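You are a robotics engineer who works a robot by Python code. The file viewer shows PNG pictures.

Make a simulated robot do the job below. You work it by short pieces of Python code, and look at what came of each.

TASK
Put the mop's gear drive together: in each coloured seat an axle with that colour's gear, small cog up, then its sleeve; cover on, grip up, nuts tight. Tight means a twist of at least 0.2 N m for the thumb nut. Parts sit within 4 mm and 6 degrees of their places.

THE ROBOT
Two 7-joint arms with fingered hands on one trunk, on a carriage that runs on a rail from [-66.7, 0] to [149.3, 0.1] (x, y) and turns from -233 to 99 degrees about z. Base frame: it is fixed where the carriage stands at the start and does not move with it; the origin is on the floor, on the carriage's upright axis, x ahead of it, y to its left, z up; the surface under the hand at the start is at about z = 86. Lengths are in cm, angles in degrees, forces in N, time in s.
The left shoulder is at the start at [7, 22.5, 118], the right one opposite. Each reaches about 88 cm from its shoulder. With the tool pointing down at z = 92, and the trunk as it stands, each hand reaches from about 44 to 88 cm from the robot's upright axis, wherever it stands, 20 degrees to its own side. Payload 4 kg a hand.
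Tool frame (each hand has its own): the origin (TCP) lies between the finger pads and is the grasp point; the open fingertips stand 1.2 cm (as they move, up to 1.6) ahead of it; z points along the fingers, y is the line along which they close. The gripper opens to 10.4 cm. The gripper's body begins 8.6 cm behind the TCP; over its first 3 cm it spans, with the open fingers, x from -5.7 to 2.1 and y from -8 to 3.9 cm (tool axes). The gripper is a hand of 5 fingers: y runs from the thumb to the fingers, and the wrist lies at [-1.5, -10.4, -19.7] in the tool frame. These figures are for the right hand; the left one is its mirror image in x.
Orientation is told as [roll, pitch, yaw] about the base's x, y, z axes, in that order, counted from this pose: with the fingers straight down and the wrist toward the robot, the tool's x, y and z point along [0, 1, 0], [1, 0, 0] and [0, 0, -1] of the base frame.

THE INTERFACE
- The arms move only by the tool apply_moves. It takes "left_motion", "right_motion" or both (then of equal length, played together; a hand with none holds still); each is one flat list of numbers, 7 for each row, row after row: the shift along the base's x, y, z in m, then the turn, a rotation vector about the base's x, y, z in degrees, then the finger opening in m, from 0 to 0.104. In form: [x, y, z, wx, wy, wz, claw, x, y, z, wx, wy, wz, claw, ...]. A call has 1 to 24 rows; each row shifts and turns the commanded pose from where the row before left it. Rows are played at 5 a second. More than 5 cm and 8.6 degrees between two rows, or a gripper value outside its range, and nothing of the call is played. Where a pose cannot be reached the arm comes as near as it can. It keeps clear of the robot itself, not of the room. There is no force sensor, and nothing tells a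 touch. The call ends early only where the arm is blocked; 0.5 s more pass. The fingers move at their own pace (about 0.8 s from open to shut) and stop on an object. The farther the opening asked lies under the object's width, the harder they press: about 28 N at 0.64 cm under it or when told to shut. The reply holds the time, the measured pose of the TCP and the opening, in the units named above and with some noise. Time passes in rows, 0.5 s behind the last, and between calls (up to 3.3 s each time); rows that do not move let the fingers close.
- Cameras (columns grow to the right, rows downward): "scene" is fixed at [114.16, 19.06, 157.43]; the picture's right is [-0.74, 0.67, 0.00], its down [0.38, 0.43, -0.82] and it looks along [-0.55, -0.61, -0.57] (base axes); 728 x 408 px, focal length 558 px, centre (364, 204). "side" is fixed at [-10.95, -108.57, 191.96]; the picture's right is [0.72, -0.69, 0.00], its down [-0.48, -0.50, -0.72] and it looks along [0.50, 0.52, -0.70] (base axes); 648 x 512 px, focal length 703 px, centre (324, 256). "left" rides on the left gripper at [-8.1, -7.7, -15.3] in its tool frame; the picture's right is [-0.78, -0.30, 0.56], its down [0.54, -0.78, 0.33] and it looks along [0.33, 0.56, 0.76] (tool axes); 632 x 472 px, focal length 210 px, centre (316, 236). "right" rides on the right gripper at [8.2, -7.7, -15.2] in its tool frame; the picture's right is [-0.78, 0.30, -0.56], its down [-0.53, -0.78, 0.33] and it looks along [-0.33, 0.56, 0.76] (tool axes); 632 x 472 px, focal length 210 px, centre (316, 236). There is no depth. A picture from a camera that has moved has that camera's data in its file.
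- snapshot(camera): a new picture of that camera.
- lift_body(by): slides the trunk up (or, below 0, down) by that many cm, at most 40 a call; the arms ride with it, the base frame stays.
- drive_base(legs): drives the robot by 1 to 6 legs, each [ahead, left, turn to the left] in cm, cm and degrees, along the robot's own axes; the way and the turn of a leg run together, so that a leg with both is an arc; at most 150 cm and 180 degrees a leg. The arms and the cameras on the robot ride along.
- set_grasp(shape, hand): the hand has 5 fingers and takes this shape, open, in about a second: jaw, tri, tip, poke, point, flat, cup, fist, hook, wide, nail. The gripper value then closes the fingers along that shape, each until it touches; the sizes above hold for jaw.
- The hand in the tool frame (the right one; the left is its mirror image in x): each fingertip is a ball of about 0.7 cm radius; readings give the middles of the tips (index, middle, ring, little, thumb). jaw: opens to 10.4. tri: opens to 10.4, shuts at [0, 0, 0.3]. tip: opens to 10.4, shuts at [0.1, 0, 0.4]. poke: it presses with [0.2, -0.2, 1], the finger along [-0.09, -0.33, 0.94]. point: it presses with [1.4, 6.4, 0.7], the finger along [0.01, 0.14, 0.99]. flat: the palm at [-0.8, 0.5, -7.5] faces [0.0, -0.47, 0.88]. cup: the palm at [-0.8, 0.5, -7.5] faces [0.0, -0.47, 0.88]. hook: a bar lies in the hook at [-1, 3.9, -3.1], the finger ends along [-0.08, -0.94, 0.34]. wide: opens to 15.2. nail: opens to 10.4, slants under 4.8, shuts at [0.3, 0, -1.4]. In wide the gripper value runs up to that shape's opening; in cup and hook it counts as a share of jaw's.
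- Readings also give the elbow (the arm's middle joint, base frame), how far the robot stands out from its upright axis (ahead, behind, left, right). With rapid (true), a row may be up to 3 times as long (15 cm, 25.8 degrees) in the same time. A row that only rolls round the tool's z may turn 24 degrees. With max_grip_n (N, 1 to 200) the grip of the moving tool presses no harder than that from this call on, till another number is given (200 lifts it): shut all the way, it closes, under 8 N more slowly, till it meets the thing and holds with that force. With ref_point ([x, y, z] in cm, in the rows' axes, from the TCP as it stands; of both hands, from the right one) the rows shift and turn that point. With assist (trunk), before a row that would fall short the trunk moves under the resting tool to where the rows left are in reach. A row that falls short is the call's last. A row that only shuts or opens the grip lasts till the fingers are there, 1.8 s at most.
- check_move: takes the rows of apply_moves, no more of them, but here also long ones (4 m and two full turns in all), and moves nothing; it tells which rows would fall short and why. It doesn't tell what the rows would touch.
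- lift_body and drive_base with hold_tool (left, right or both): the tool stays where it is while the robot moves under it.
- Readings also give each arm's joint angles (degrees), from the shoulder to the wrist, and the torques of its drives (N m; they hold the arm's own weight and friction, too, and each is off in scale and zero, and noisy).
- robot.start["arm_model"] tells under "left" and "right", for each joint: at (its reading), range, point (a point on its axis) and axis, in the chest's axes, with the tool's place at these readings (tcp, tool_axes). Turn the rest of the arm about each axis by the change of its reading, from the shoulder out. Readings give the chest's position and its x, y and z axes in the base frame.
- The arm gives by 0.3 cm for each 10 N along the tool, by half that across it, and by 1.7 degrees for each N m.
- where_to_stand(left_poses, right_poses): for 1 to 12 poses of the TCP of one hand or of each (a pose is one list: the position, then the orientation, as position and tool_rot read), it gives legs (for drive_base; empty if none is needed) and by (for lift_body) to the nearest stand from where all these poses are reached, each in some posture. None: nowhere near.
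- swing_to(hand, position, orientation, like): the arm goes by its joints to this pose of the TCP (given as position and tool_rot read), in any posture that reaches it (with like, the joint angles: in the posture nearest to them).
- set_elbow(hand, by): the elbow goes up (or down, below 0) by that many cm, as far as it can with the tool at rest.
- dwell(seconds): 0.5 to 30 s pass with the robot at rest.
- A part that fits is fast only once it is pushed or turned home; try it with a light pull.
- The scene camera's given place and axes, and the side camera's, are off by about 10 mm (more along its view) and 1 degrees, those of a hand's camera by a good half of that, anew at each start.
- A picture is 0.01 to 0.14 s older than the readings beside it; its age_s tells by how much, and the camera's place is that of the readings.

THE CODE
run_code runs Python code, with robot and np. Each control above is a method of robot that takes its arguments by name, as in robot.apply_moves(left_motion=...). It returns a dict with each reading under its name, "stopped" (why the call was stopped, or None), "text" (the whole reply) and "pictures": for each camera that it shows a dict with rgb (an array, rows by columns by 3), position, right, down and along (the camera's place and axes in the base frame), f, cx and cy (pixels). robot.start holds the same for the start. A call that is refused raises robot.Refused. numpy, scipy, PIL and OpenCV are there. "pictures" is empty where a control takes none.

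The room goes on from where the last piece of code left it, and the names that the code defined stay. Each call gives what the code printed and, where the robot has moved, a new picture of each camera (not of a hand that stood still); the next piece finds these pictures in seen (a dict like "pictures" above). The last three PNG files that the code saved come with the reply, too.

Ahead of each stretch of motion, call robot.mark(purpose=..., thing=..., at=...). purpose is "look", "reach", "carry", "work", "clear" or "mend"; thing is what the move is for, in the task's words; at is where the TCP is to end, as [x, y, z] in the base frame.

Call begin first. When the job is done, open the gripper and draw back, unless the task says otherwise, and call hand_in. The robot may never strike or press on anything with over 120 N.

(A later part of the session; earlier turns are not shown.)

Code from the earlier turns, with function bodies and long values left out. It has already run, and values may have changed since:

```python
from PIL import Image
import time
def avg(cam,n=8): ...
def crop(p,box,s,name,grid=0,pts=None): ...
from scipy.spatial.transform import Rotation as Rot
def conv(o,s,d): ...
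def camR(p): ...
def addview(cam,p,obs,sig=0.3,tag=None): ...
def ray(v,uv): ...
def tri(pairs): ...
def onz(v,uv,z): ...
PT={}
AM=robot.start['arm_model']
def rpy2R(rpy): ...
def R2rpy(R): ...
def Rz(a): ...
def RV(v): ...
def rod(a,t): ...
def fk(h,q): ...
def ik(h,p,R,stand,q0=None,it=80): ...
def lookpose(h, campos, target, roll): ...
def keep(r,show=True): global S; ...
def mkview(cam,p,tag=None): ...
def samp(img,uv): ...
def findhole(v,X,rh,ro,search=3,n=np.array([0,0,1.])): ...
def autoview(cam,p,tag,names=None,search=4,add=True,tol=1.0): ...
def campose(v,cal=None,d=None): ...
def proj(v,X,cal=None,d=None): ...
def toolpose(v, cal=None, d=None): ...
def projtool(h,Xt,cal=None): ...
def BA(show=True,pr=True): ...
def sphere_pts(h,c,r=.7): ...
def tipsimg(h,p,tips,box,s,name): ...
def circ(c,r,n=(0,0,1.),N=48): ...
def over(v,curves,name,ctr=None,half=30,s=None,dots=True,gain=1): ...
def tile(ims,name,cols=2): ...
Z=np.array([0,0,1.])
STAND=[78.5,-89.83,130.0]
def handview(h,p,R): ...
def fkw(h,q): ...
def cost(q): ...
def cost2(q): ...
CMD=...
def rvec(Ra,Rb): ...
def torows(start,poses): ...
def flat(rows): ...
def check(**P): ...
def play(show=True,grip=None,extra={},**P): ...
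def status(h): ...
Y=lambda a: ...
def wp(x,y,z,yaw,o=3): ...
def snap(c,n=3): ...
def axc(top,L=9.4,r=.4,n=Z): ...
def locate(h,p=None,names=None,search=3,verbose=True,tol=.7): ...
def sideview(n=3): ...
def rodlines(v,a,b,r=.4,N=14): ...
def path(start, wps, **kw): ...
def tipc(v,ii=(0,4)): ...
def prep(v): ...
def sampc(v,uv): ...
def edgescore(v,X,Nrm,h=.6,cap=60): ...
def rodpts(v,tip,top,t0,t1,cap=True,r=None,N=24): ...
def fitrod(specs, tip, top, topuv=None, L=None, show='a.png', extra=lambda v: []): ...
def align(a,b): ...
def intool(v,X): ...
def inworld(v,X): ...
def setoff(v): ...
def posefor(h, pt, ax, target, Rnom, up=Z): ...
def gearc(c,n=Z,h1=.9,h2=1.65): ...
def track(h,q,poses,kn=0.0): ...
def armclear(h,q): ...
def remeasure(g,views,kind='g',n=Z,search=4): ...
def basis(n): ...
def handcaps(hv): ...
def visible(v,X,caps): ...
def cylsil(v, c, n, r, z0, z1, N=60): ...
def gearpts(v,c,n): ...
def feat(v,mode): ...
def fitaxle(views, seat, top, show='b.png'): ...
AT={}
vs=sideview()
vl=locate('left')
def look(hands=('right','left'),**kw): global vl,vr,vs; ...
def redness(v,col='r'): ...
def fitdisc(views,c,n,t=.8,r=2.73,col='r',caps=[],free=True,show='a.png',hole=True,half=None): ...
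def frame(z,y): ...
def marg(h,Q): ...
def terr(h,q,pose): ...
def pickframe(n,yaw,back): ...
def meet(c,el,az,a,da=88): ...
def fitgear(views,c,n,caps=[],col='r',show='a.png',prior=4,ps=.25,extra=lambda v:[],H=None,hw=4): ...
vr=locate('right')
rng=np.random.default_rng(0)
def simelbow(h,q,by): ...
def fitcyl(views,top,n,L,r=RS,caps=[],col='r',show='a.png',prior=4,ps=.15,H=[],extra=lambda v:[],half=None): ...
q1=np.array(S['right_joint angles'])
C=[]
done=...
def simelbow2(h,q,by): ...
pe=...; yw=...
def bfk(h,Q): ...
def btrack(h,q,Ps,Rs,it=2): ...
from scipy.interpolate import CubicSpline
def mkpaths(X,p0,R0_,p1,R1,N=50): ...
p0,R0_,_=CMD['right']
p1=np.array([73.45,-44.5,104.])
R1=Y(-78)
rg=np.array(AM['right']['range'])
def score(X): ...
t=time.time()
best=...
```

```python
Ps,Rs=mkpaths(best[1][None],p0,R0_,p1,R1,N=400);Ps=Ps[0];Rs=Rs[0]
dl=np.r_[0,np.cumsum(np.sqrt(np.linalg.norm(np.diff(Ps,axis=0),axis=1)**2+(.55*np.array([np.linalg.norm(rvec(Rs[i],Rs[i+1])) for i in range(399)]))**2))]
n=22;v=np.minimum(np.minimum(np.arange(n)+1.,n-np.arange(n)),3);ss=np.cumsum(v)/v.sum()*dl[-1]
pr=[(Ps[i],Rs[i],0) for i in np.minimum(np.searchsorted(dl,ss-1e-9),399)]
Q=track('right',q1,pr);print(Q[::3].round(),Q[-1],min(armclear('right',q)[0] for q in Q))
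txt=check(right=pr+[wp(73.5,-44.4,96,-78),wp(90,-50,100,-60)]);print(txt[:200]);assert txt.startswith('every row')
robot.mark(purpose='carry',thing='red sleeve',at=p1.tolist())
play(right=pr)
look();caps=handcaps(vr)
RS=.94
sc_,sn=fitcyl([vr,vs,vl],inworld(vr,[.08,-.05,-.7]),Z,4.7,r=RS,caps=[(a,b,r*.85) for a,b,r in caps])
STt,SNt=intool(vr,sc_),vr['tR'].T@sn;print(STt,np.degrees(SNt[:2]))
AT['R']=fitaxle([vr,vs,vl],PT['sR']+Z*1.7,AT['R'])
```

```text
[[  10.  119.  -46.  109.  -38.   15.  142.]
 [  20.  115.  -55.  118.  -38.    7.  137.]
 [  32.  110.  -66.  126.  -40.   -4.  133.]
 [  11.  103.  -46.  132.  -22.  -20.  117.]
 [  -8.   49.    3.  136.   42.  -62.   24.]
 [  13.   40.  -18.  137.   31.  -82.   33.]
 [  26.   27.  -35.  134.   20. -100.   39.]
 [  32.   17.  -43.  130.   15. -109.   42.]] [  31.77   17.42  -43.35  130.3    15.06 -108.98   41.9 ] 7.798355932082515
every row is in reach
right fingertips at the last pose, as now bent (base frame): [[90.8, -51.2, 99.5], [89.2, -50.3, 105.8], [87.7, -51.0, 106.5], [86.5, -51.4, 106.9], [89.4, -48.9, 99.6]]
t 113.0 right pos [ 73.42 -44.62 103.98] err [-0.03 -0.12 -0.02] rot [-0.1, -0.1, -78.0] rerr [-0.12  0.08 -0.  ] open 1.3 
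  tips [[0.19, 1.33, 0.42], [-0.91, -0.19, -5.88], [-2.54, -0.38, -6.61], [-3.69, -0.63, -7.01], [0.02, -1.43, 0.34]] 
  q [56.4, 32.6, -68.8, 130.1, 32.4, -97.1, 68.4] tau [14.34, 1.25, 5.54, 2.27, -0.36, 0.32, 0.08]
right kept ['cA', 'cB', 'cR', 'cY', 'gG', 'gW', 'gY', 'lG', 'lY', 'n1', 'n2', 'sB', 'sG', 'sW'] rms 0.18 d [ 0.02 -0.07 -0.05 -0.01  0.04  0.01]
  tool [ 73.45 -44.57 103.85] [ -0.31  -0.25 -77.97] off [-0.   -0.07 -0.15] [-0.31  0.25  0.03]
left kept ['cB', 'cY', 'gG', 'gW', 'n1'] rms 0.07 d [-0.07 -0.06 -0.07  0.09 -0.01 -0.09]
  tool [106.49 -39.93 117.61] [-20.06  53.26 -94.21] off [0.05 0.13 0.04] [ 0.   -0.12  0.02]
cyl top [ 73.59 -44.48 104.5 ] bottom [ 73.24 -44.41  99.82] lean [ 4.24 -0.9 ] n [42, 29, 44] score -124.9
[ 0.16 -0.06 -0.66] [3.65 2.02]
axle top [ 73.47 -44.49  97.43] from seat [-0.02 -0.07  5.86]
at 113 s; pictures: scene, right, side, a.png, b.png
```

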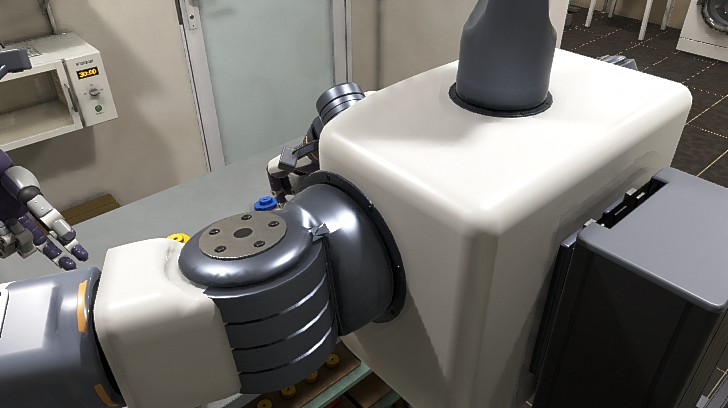

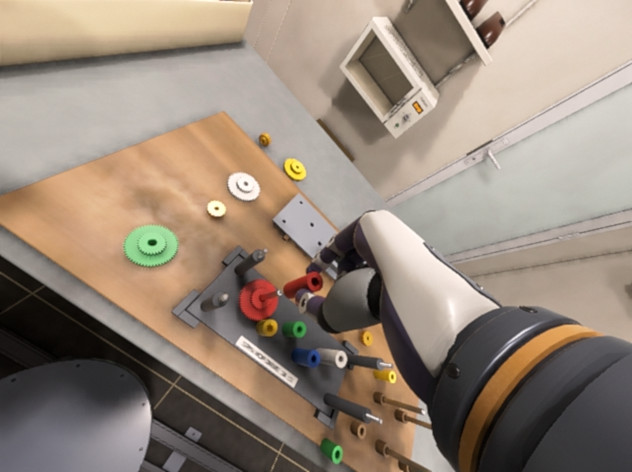

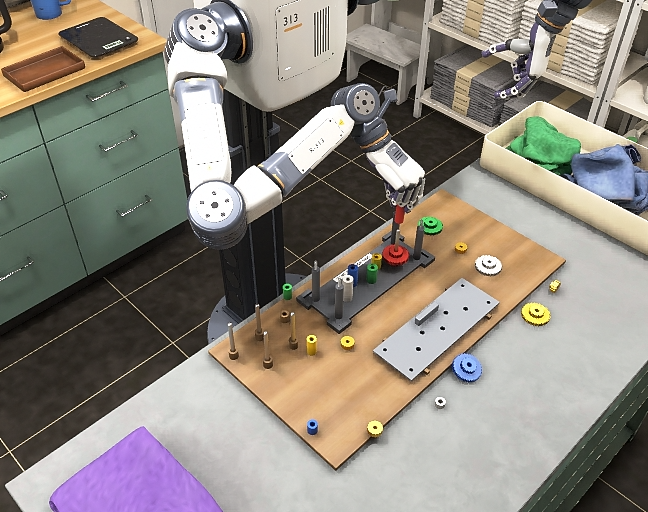

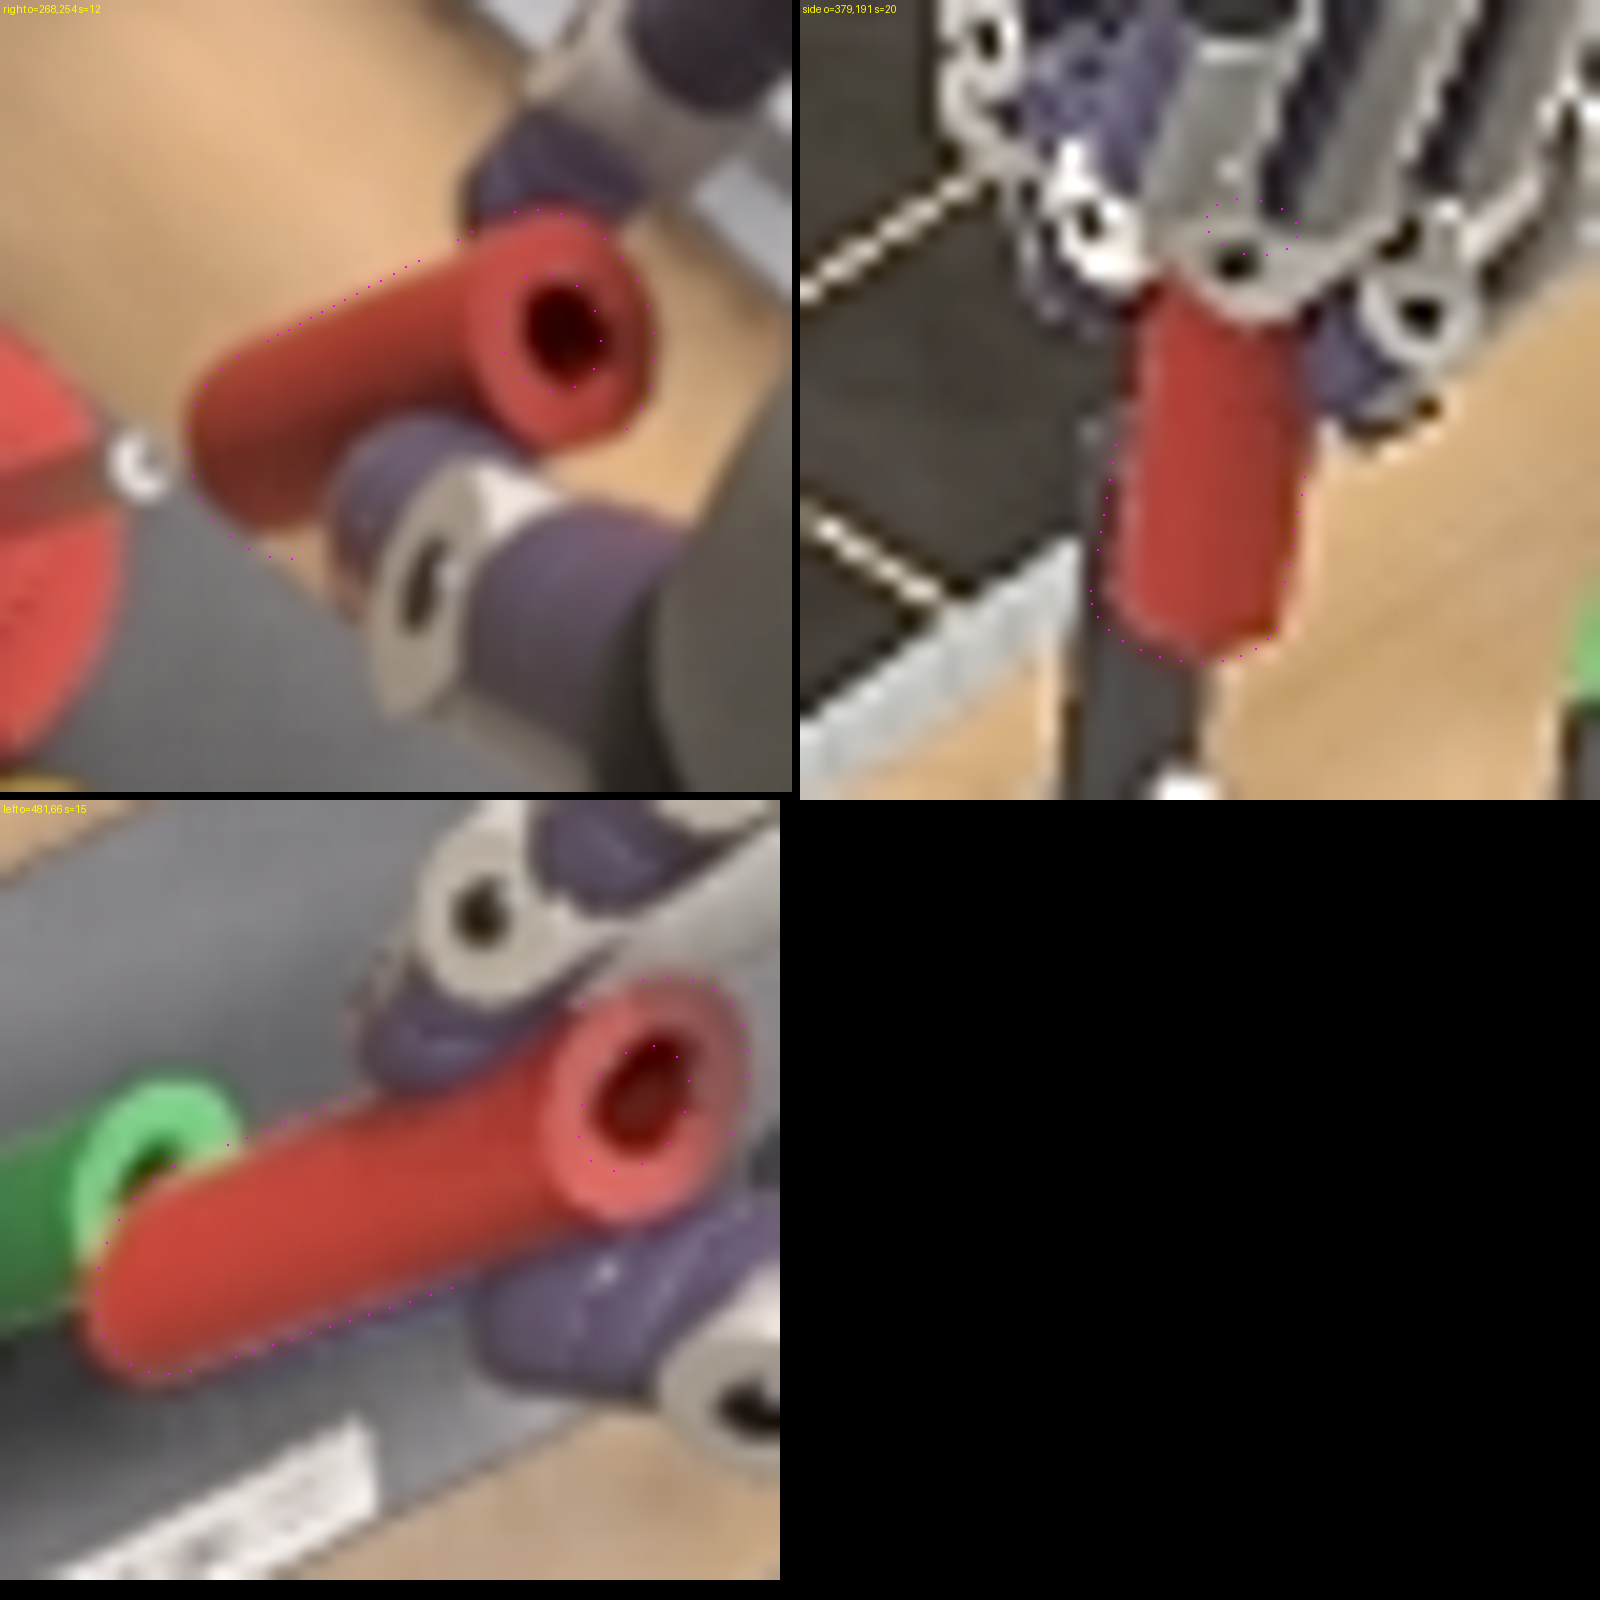

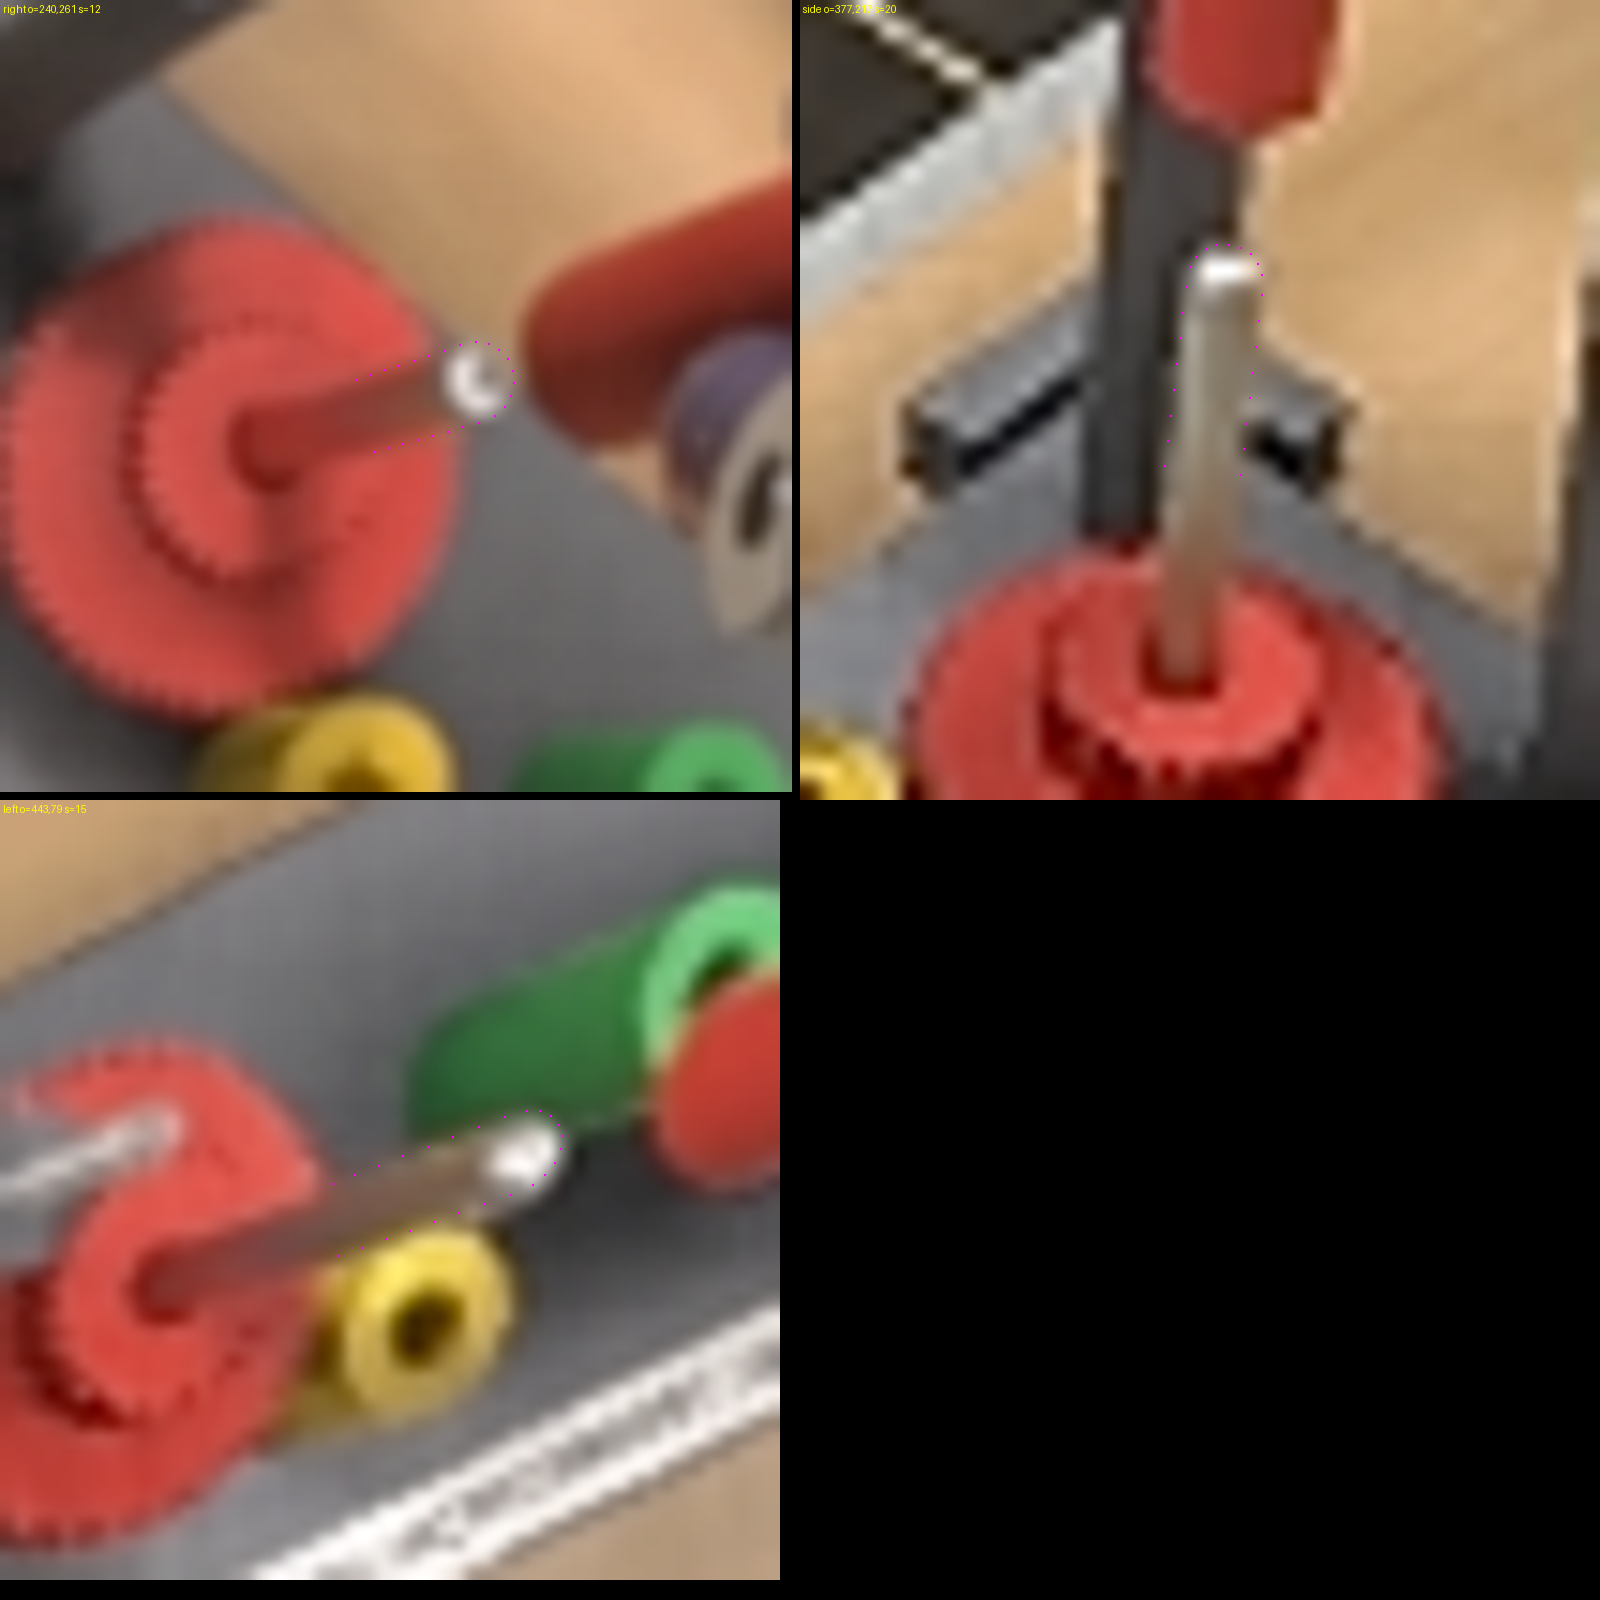

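```python
import inspect
look()
caps=handcaps(vr)
for r_ in (.88,.92):
    top,nn=fitcyl([vr,vl,vs],np.array([73.55,-44.48,104.5]),np.array([.035,.015,1]),4.7,r=r_,caps=caps,prior=4,ps=.12,show='a.png' if r_==.88 else 'b.png')
    print(intool(vr,top),nn@vr['tR'])
Image.fromarray(vr['rgb']).resize((1264,944),Image.BICUBIC).save('c.png')
```

```text
right kept ['cA', 'cB', 'cR', 'cY', 'gG', 'gW', 'gY', 'lG', 'lY', 'n1', 'n2', 'sB', 'sG', 'sW'] rms 0.18 d [ 0.02 -0.07 -0.05 -0.01  0.04  0.02]
  tool [ 73.45 -44.57 103.85] [ -0.31  -0.25 -77.97] off [-0.   -0.07 -0.15] [-0.31  0.25  0.03]
left kept ['cB', 'cY', 'gG', 'gW', 'n1'] rms 0.07 d [-0.07 -0.06 -0.07  0.09 -0.01 -0.09]
  tool [106.49 -39.93 117.61] [-20.06  53.26 -94.21] off [0.05 0.13 0.04] [-0.   -0.12  0.02]
cyl top [ 73.51 -44.49 104.51] bottom [ 73.33 -44.45  99.81] lean [ 2.15 -0.43] n [37, 40, 28] score -119.4
[ 0.07 -0.07 -0.66] [ 0.03  0.02 -1.  ]
cyl top [ 73.55 -44.46 104.5 ] bottom [ 73.27 -44.44  99.81] lean [ 3.4  -0.31] n [37, 40, 28] score -117.5
[ 0.12 -0.08 -0.66] [ 0.05  0.02 -1.  ]
at 113 s; pictures: a.png, b.png, c.png
```

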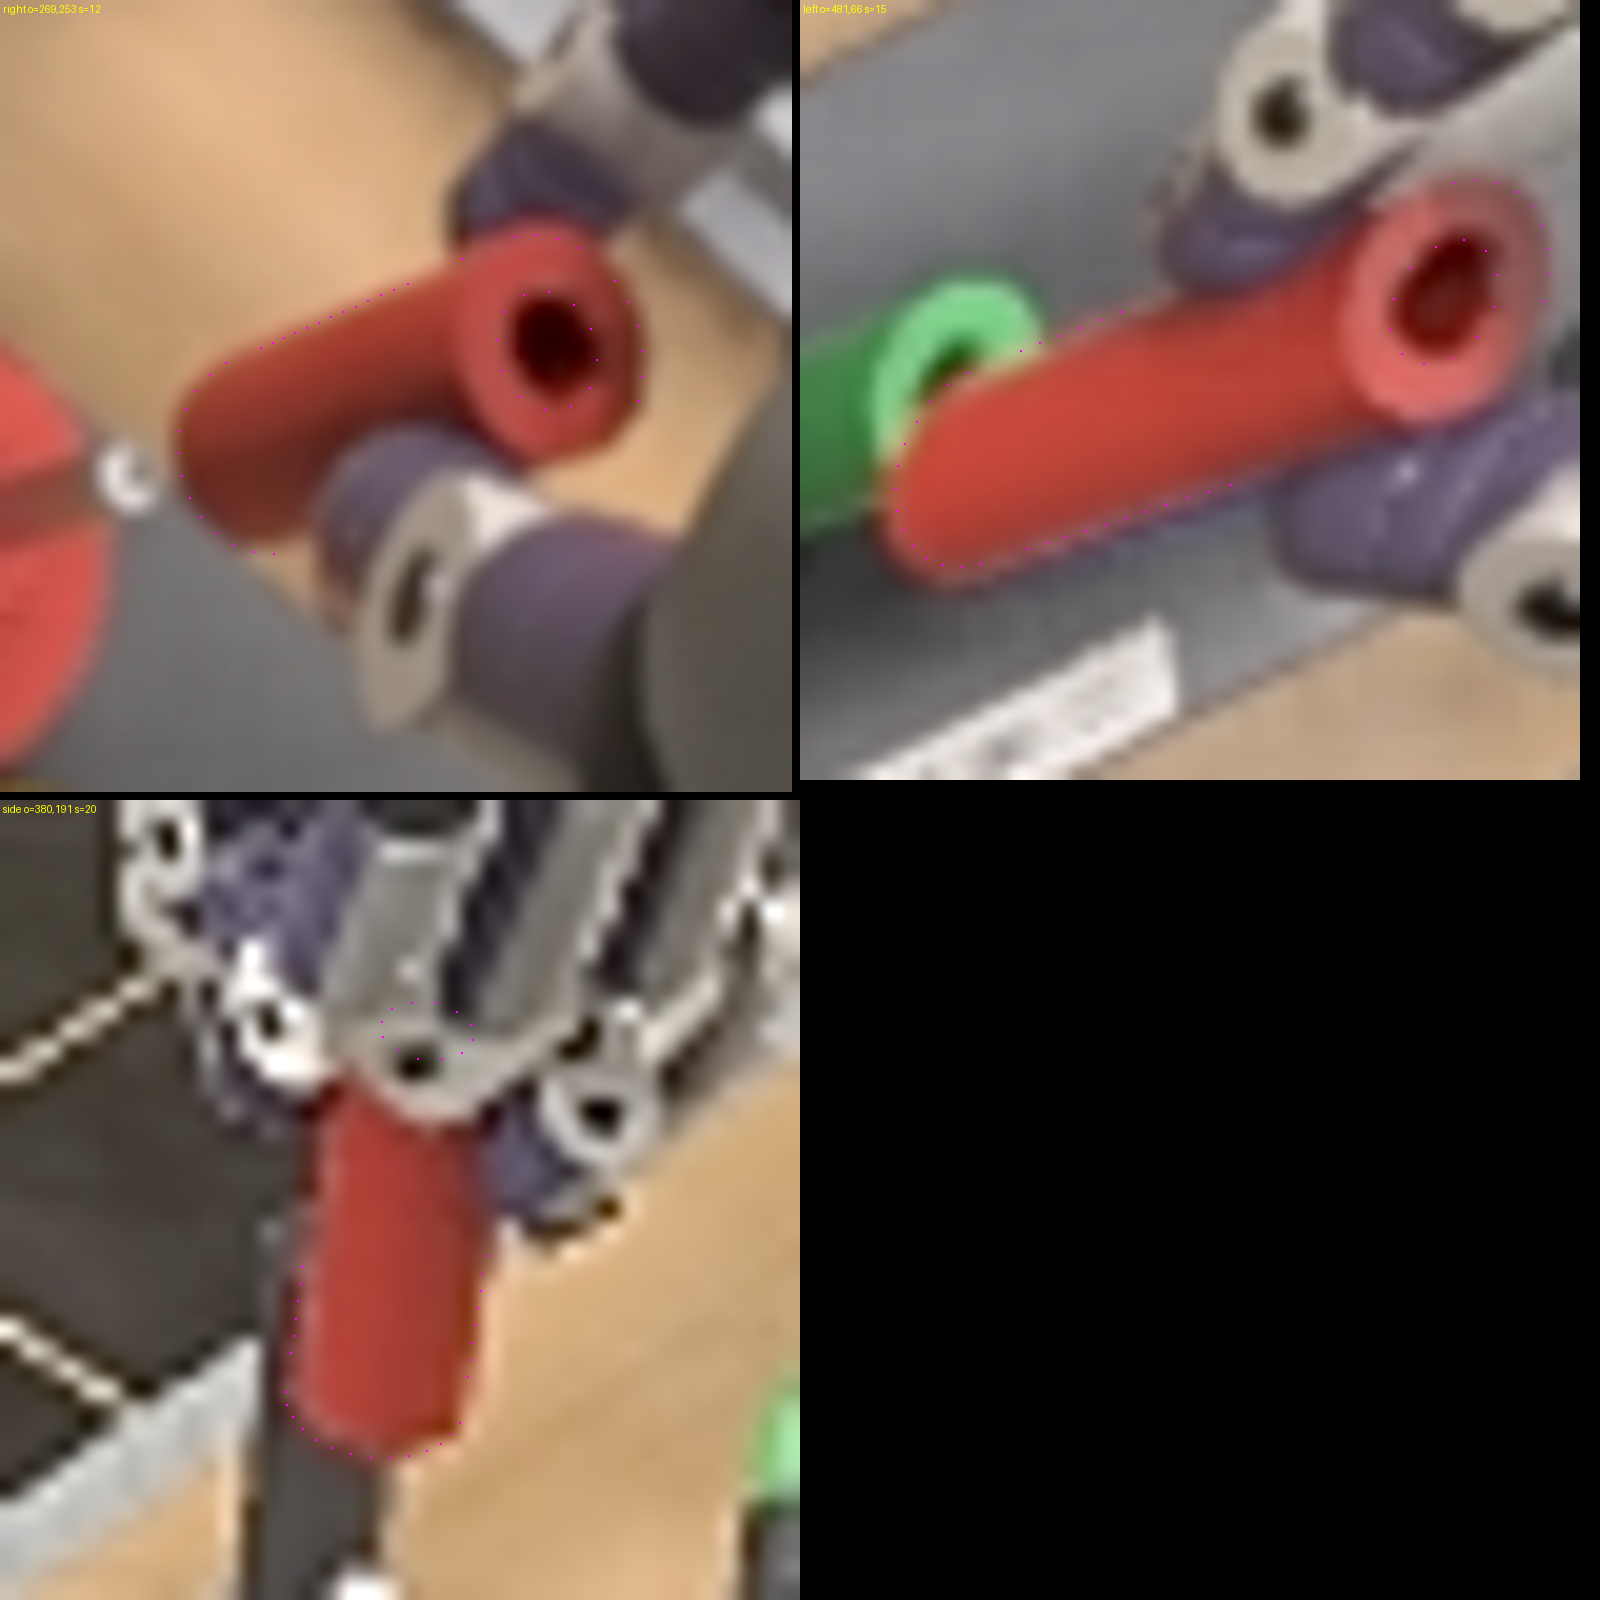

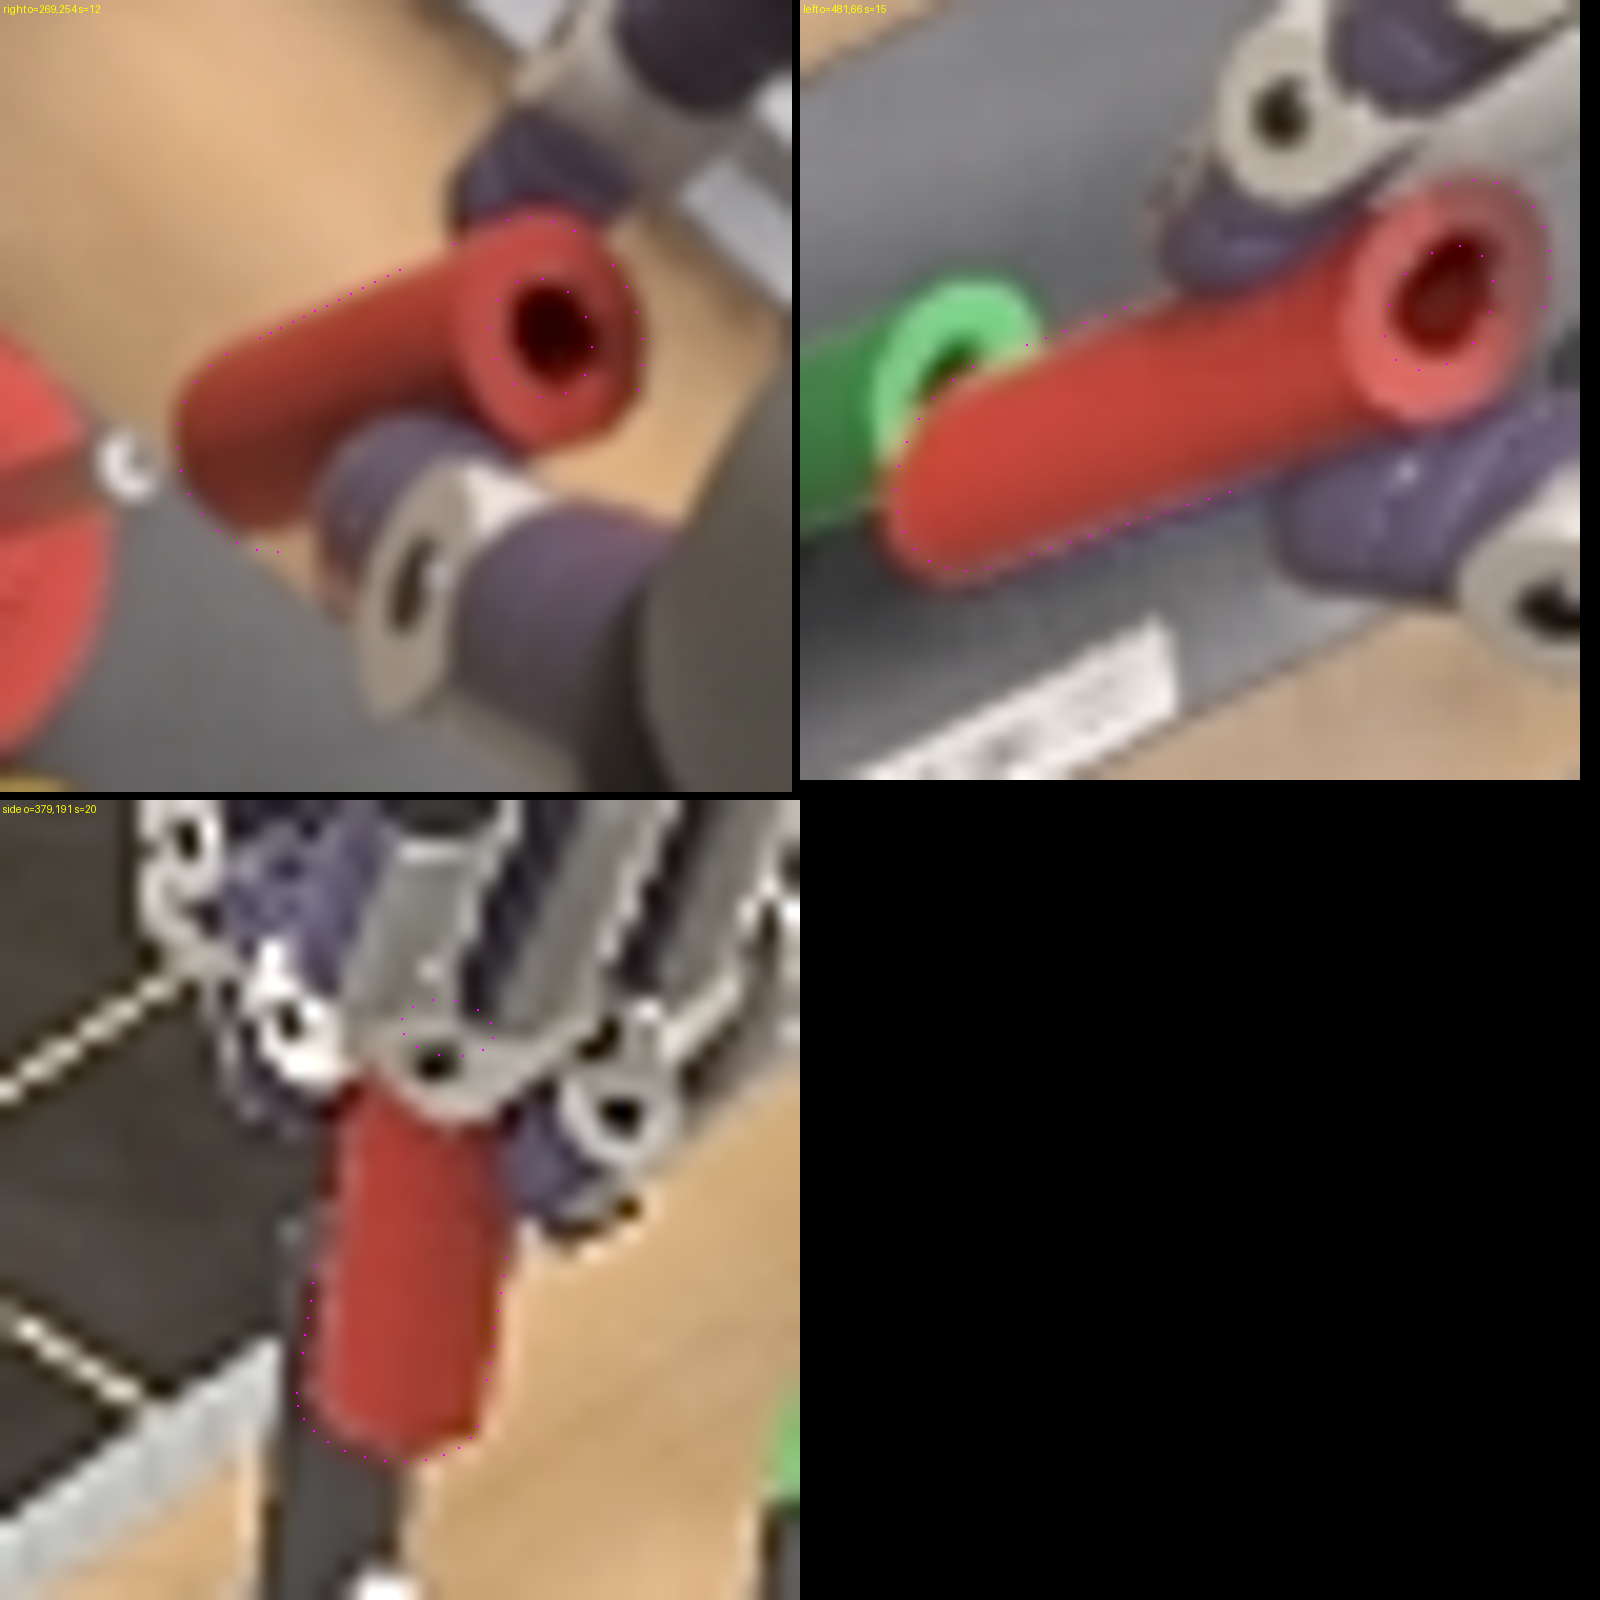

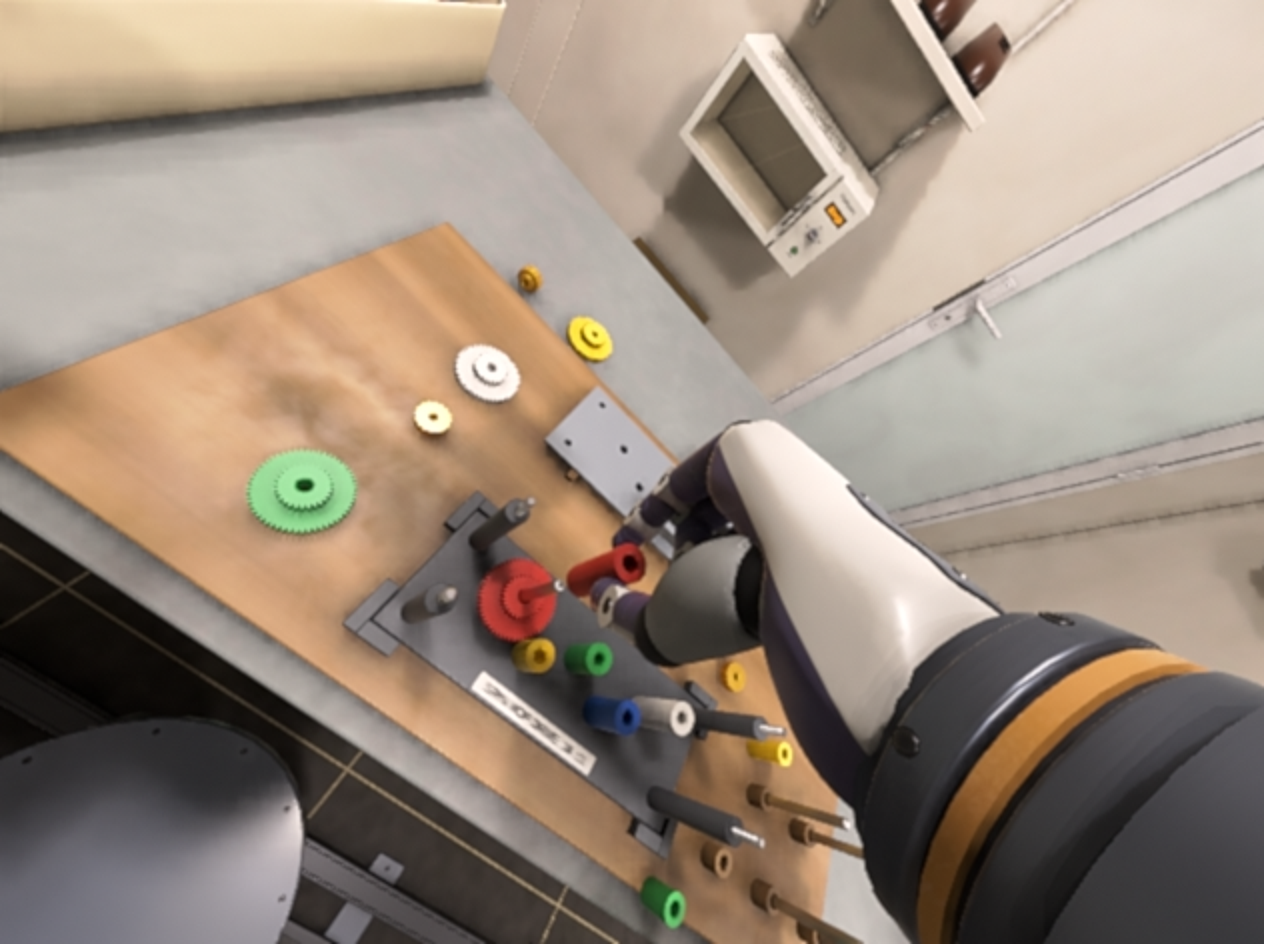

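```python
top,nn=fitcyl([vr,vl,vs],np.array([73.51,-44.48,104.5]),np.array([.03,0,1]),4.7,r=.86,caps=caps,prior=4,ps=.12,show=None)
a=fitaxle([vr,vl,vs],PT['sR'],AT['R'],show=None)
setoff(vr)
STt=intool(vr,top);SNt=nn@vr['tR'];SBt=STt-SNt*4.7
ax=AT['R']*.5+a*.5
p1,R1=posefor('right',SBt,SNt,[ax[0],ax[1],98.3],Y(-78))
p2,R2=posefor('right',SBt,SNt,[ax[0],ax[1],95.6],Y(-78))
print(p1,p2,R2rpy(R1))
robot.mark(purpose='carry',thing='red sleeve',at=[73.5,-44.45,95.8])
P=path(CMD['right'],[(p1,R1,None),(p2,R2,None)],vmax=.8)
print(len(P))
r=play(right=P)
look()
top2,nn2=fitcyl([vr,vl,vs],inworld(vr,STt),vr['tR']@SNt,4.7,r=.86,caps=handcaps(vr),prior=4,ps=.2,show='a.png')
print(intool(vr,top2),nn2@vr['tR'],STt,SNt)
```

```text
cyl top [ 73.48 -44.51 104.51] bottom [ 73.37 -44.46  99.81] lean [ 1.41 -0.66] n [38, 40, 28] score -120.9
axle top [ 73.48 -44.48  97.45] from seat [-0.02 -0.06  7.58]
[ 73.46 -44.48 102.49] [ 73.46 -44.48  99.79] [  1.25  -0.94 -78.03]
6
t 114.6 right pos [ 73.56 -44.49  99.53] err [ 0.1  -0.01 -0.26] rot [1.1, -0.8, -77.9] rerr [0.11 0.17 0.13] open 1.3 
  tips [[0.19, 1.33, 0.42], [-0.91, -0.19, -5.88], [-2.54, -0.38, -6.61], [-3.69, -0.63, -7.01], [0.02, -1.43, 0.34]] 
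  q [51.7, 34.5, -72.3, 128.4, 26.1, -90.5, 69.3] tau [14.11, 0.83, 5.2, 2.7, -0.38, 0.24, 0.12]
right kept ['cA', 'cB', 'cR', 'gG', 'gW', 'gY', 'n1', 'sB', 'sW', 'sY'] rms 0.09 d [-0.04 -0.03 -0.08  0.02 -0.   -0.03]
  tool [ 73.48 -44.49  99.57] [  1.1   -0.76 -77.91] off [ 0.02 -0.01 -0.22] [0.15 0.18 0.12]
left kept ['cB', 'cY', 'gG', 'gW', 'n1', 'sY'] rms 0.09 d [-0.07 -0.06 -0.09  0.04  0.02 -0.12]
  tool [106.48 -39.94 117.65] [-20.06  53.31 -94.15] off [0.04 0.13 0.08] [ 0.06 -0.12  0.08]
cyl top [ 73.51 -44.46 100.16] bottom [ 73.4  -44.39  95.46] lean [ 1.28 -0.89] n [36, 39, 26] score -103.7
[ 0.04 -0.02 -0.59] [ 0.04  0.03 -1.  ] [ 0.04 -0.05 -0.66] [ 0.02  0.02 -1.  ]
at 115 s; pictures: scene, right, side, a.png
```

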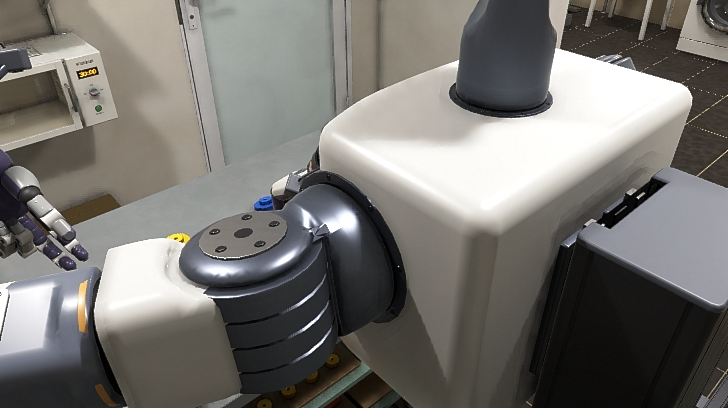

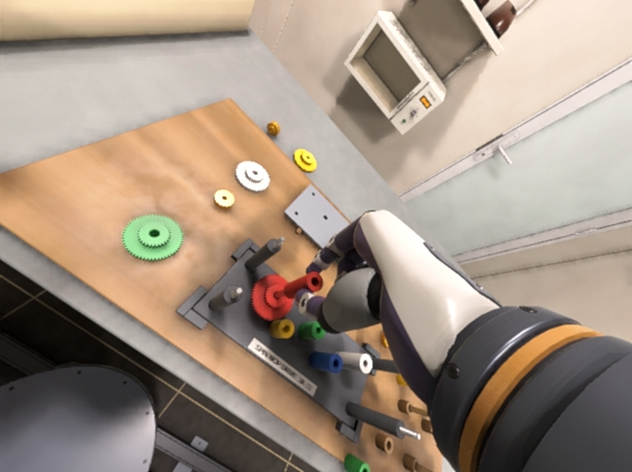

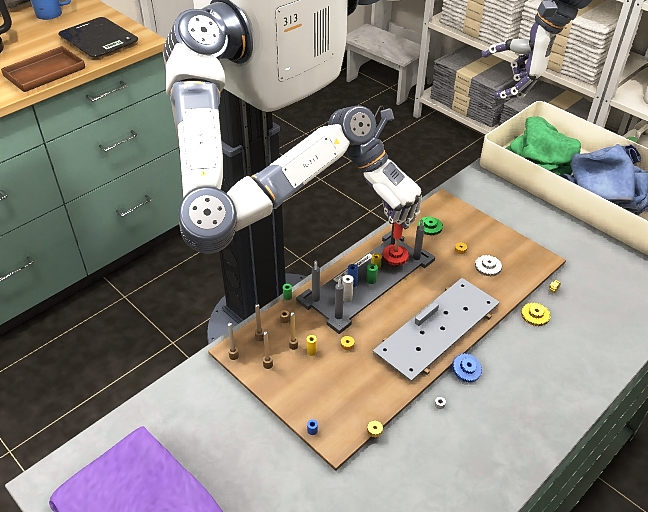

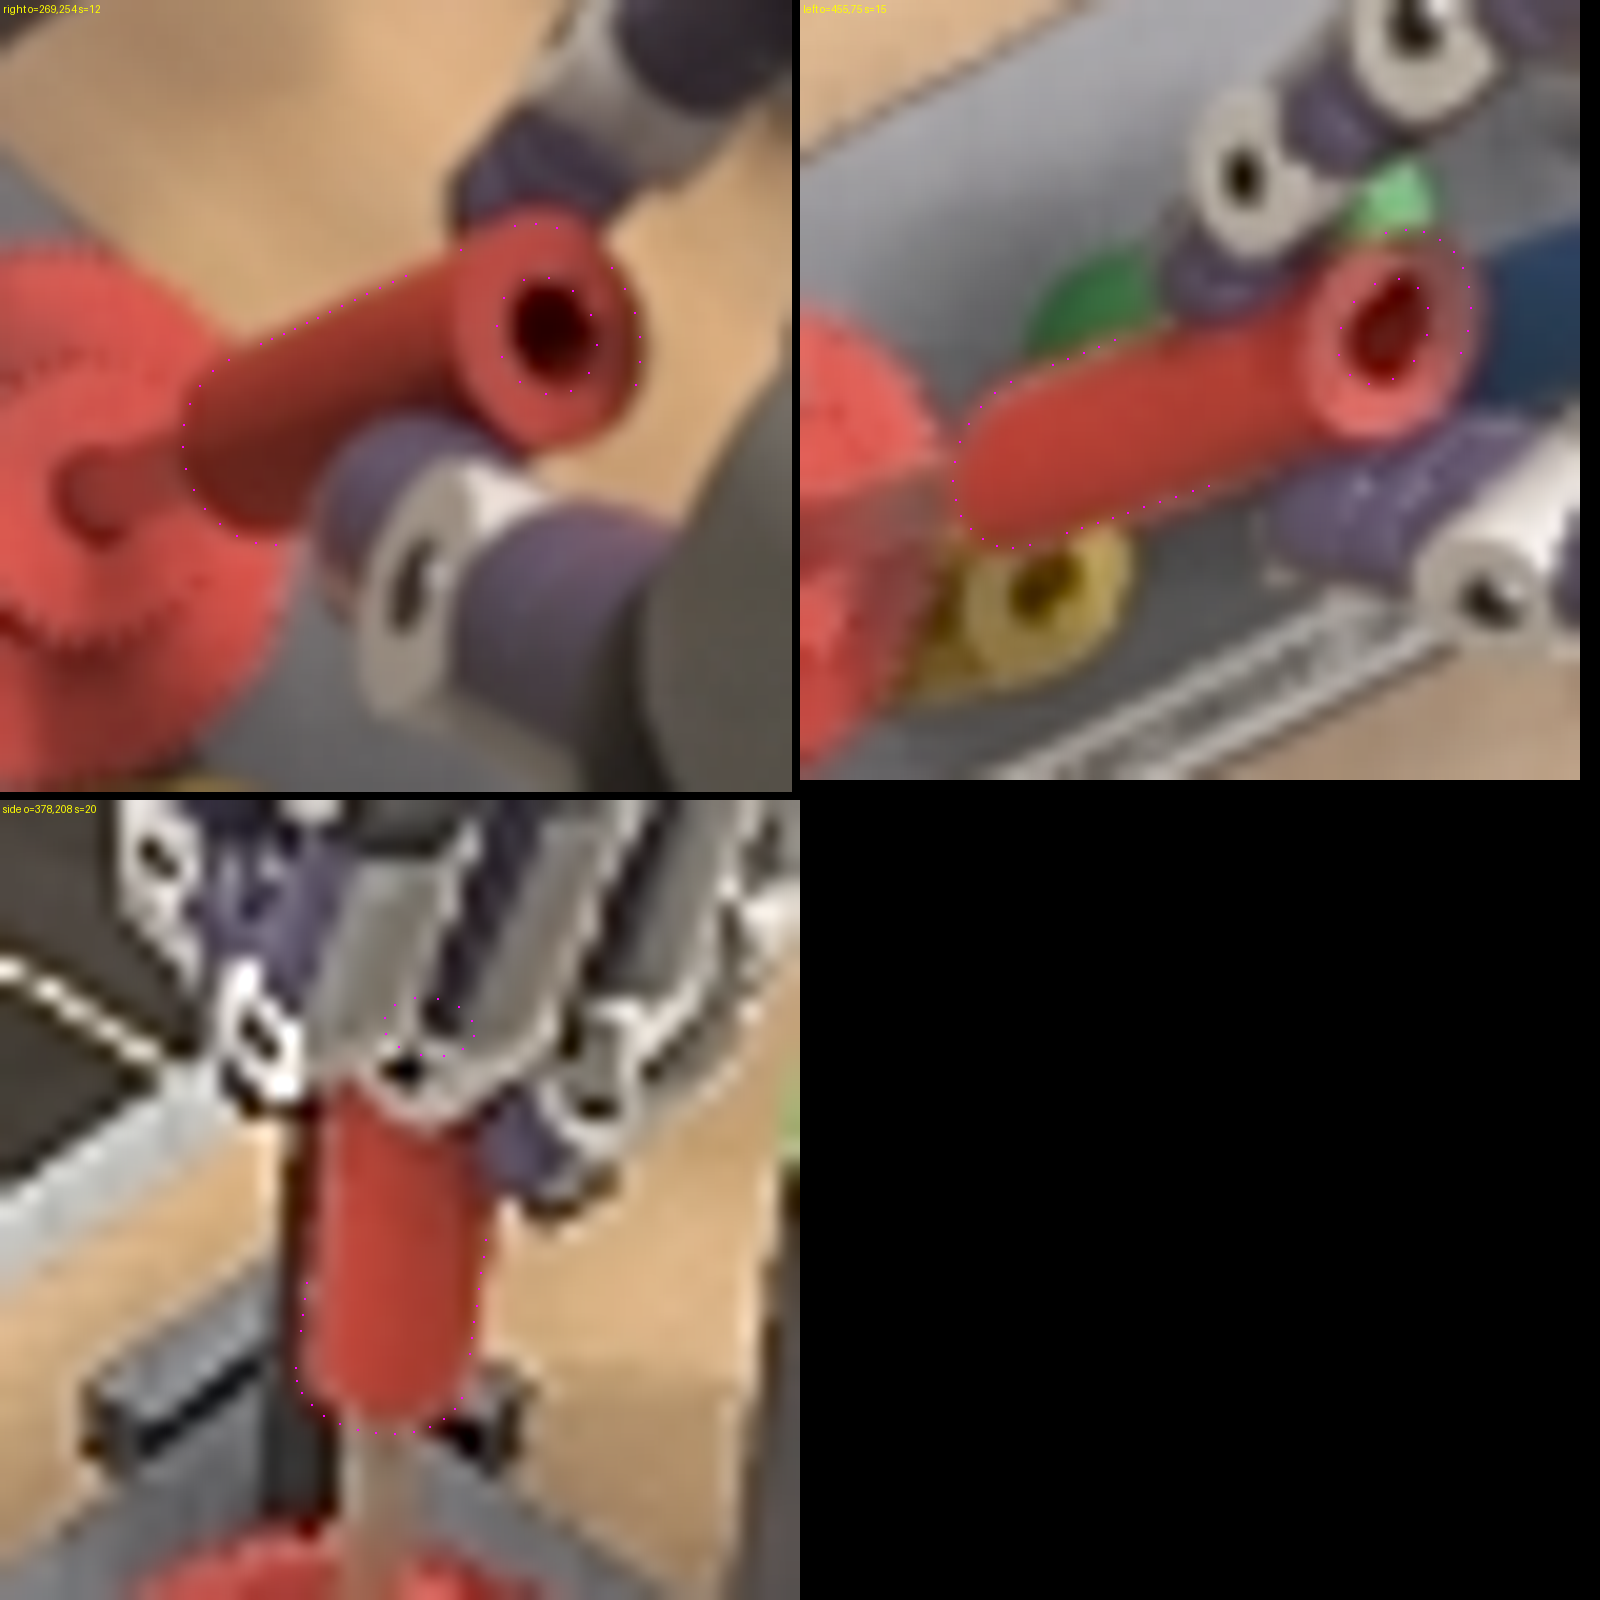

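```python
p3=CMD['right'][0]-Z*3.72
P=path(CMD['right'],[(p3,CMD['right'][1],None)],vmax=1.1)
r=play(right=P,show=False)
robot.mark(purpose='clear',thing='red sleeve',at=list(p3))
r=play(right=[(p3,CMD['right'][1],3.2)])
look()
top2,nn2=fitcyl([vr,vl,vs],np.array([73.48,-44.46,96.35]),Z,4.7,r=.86,caps=handcaps(vr),prior=2,ps=.2,show='a.png')
```

```text
t 117.5 right pos [ 73.56 -44.5   95.98] err [ 0.1  -0.02 -0.09] rot [1.1, -0.8, -77.9] rerr [0.11 0.17 0.13] open 3.05 
  tips [[-0.03, 2.31, 0.36], [-0.77, -0.41, -4.76], [-2.55, -0.71, -5.62], [-3.67, -0.76, -6.28], [0.01, -2.47, 0.36]] 
  q [48.0, 34.8, -74.6, 125.6, 21.1, -85.9, 69.3] tau [13.75, 1.64, 5.22, 3.31, -0.28, 0.24, 0.1]
right kept ['cA', 'cB', 'cR', 'gG', 'gW', 'gY', 'n1', 'sW'] rms 0.10 d [ 0.02 -0.    0.05  0.1   0.02  0.02]
  tool [ 73.51 -44.53  95.97] [  1.12  -0.81 -77.87] off [ 0.05 -0.04 -0.1 ] [0.1  0.15 0.16]
left kept ['cB', 'cY', 'gG', 'gW', 'n1'] rms 0.08 d [-0.06 -0.07 -0.05  0.08 -0.01 -0.09]
  tool [106.48 -39.93 117.59] [-20.08  53.26 -94.2 ] off [0.04 0.13 0.02] [ 0.01 -0.11  0.04]
cyl top [ 73.51 -44.48  96.29] bottom [ 73.51 -44.4   91.59] lean [ 0.06 -0.97] n [56, 64, 28] score -100.7
at 117 s; pictures: scene, right, side, a.png
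```

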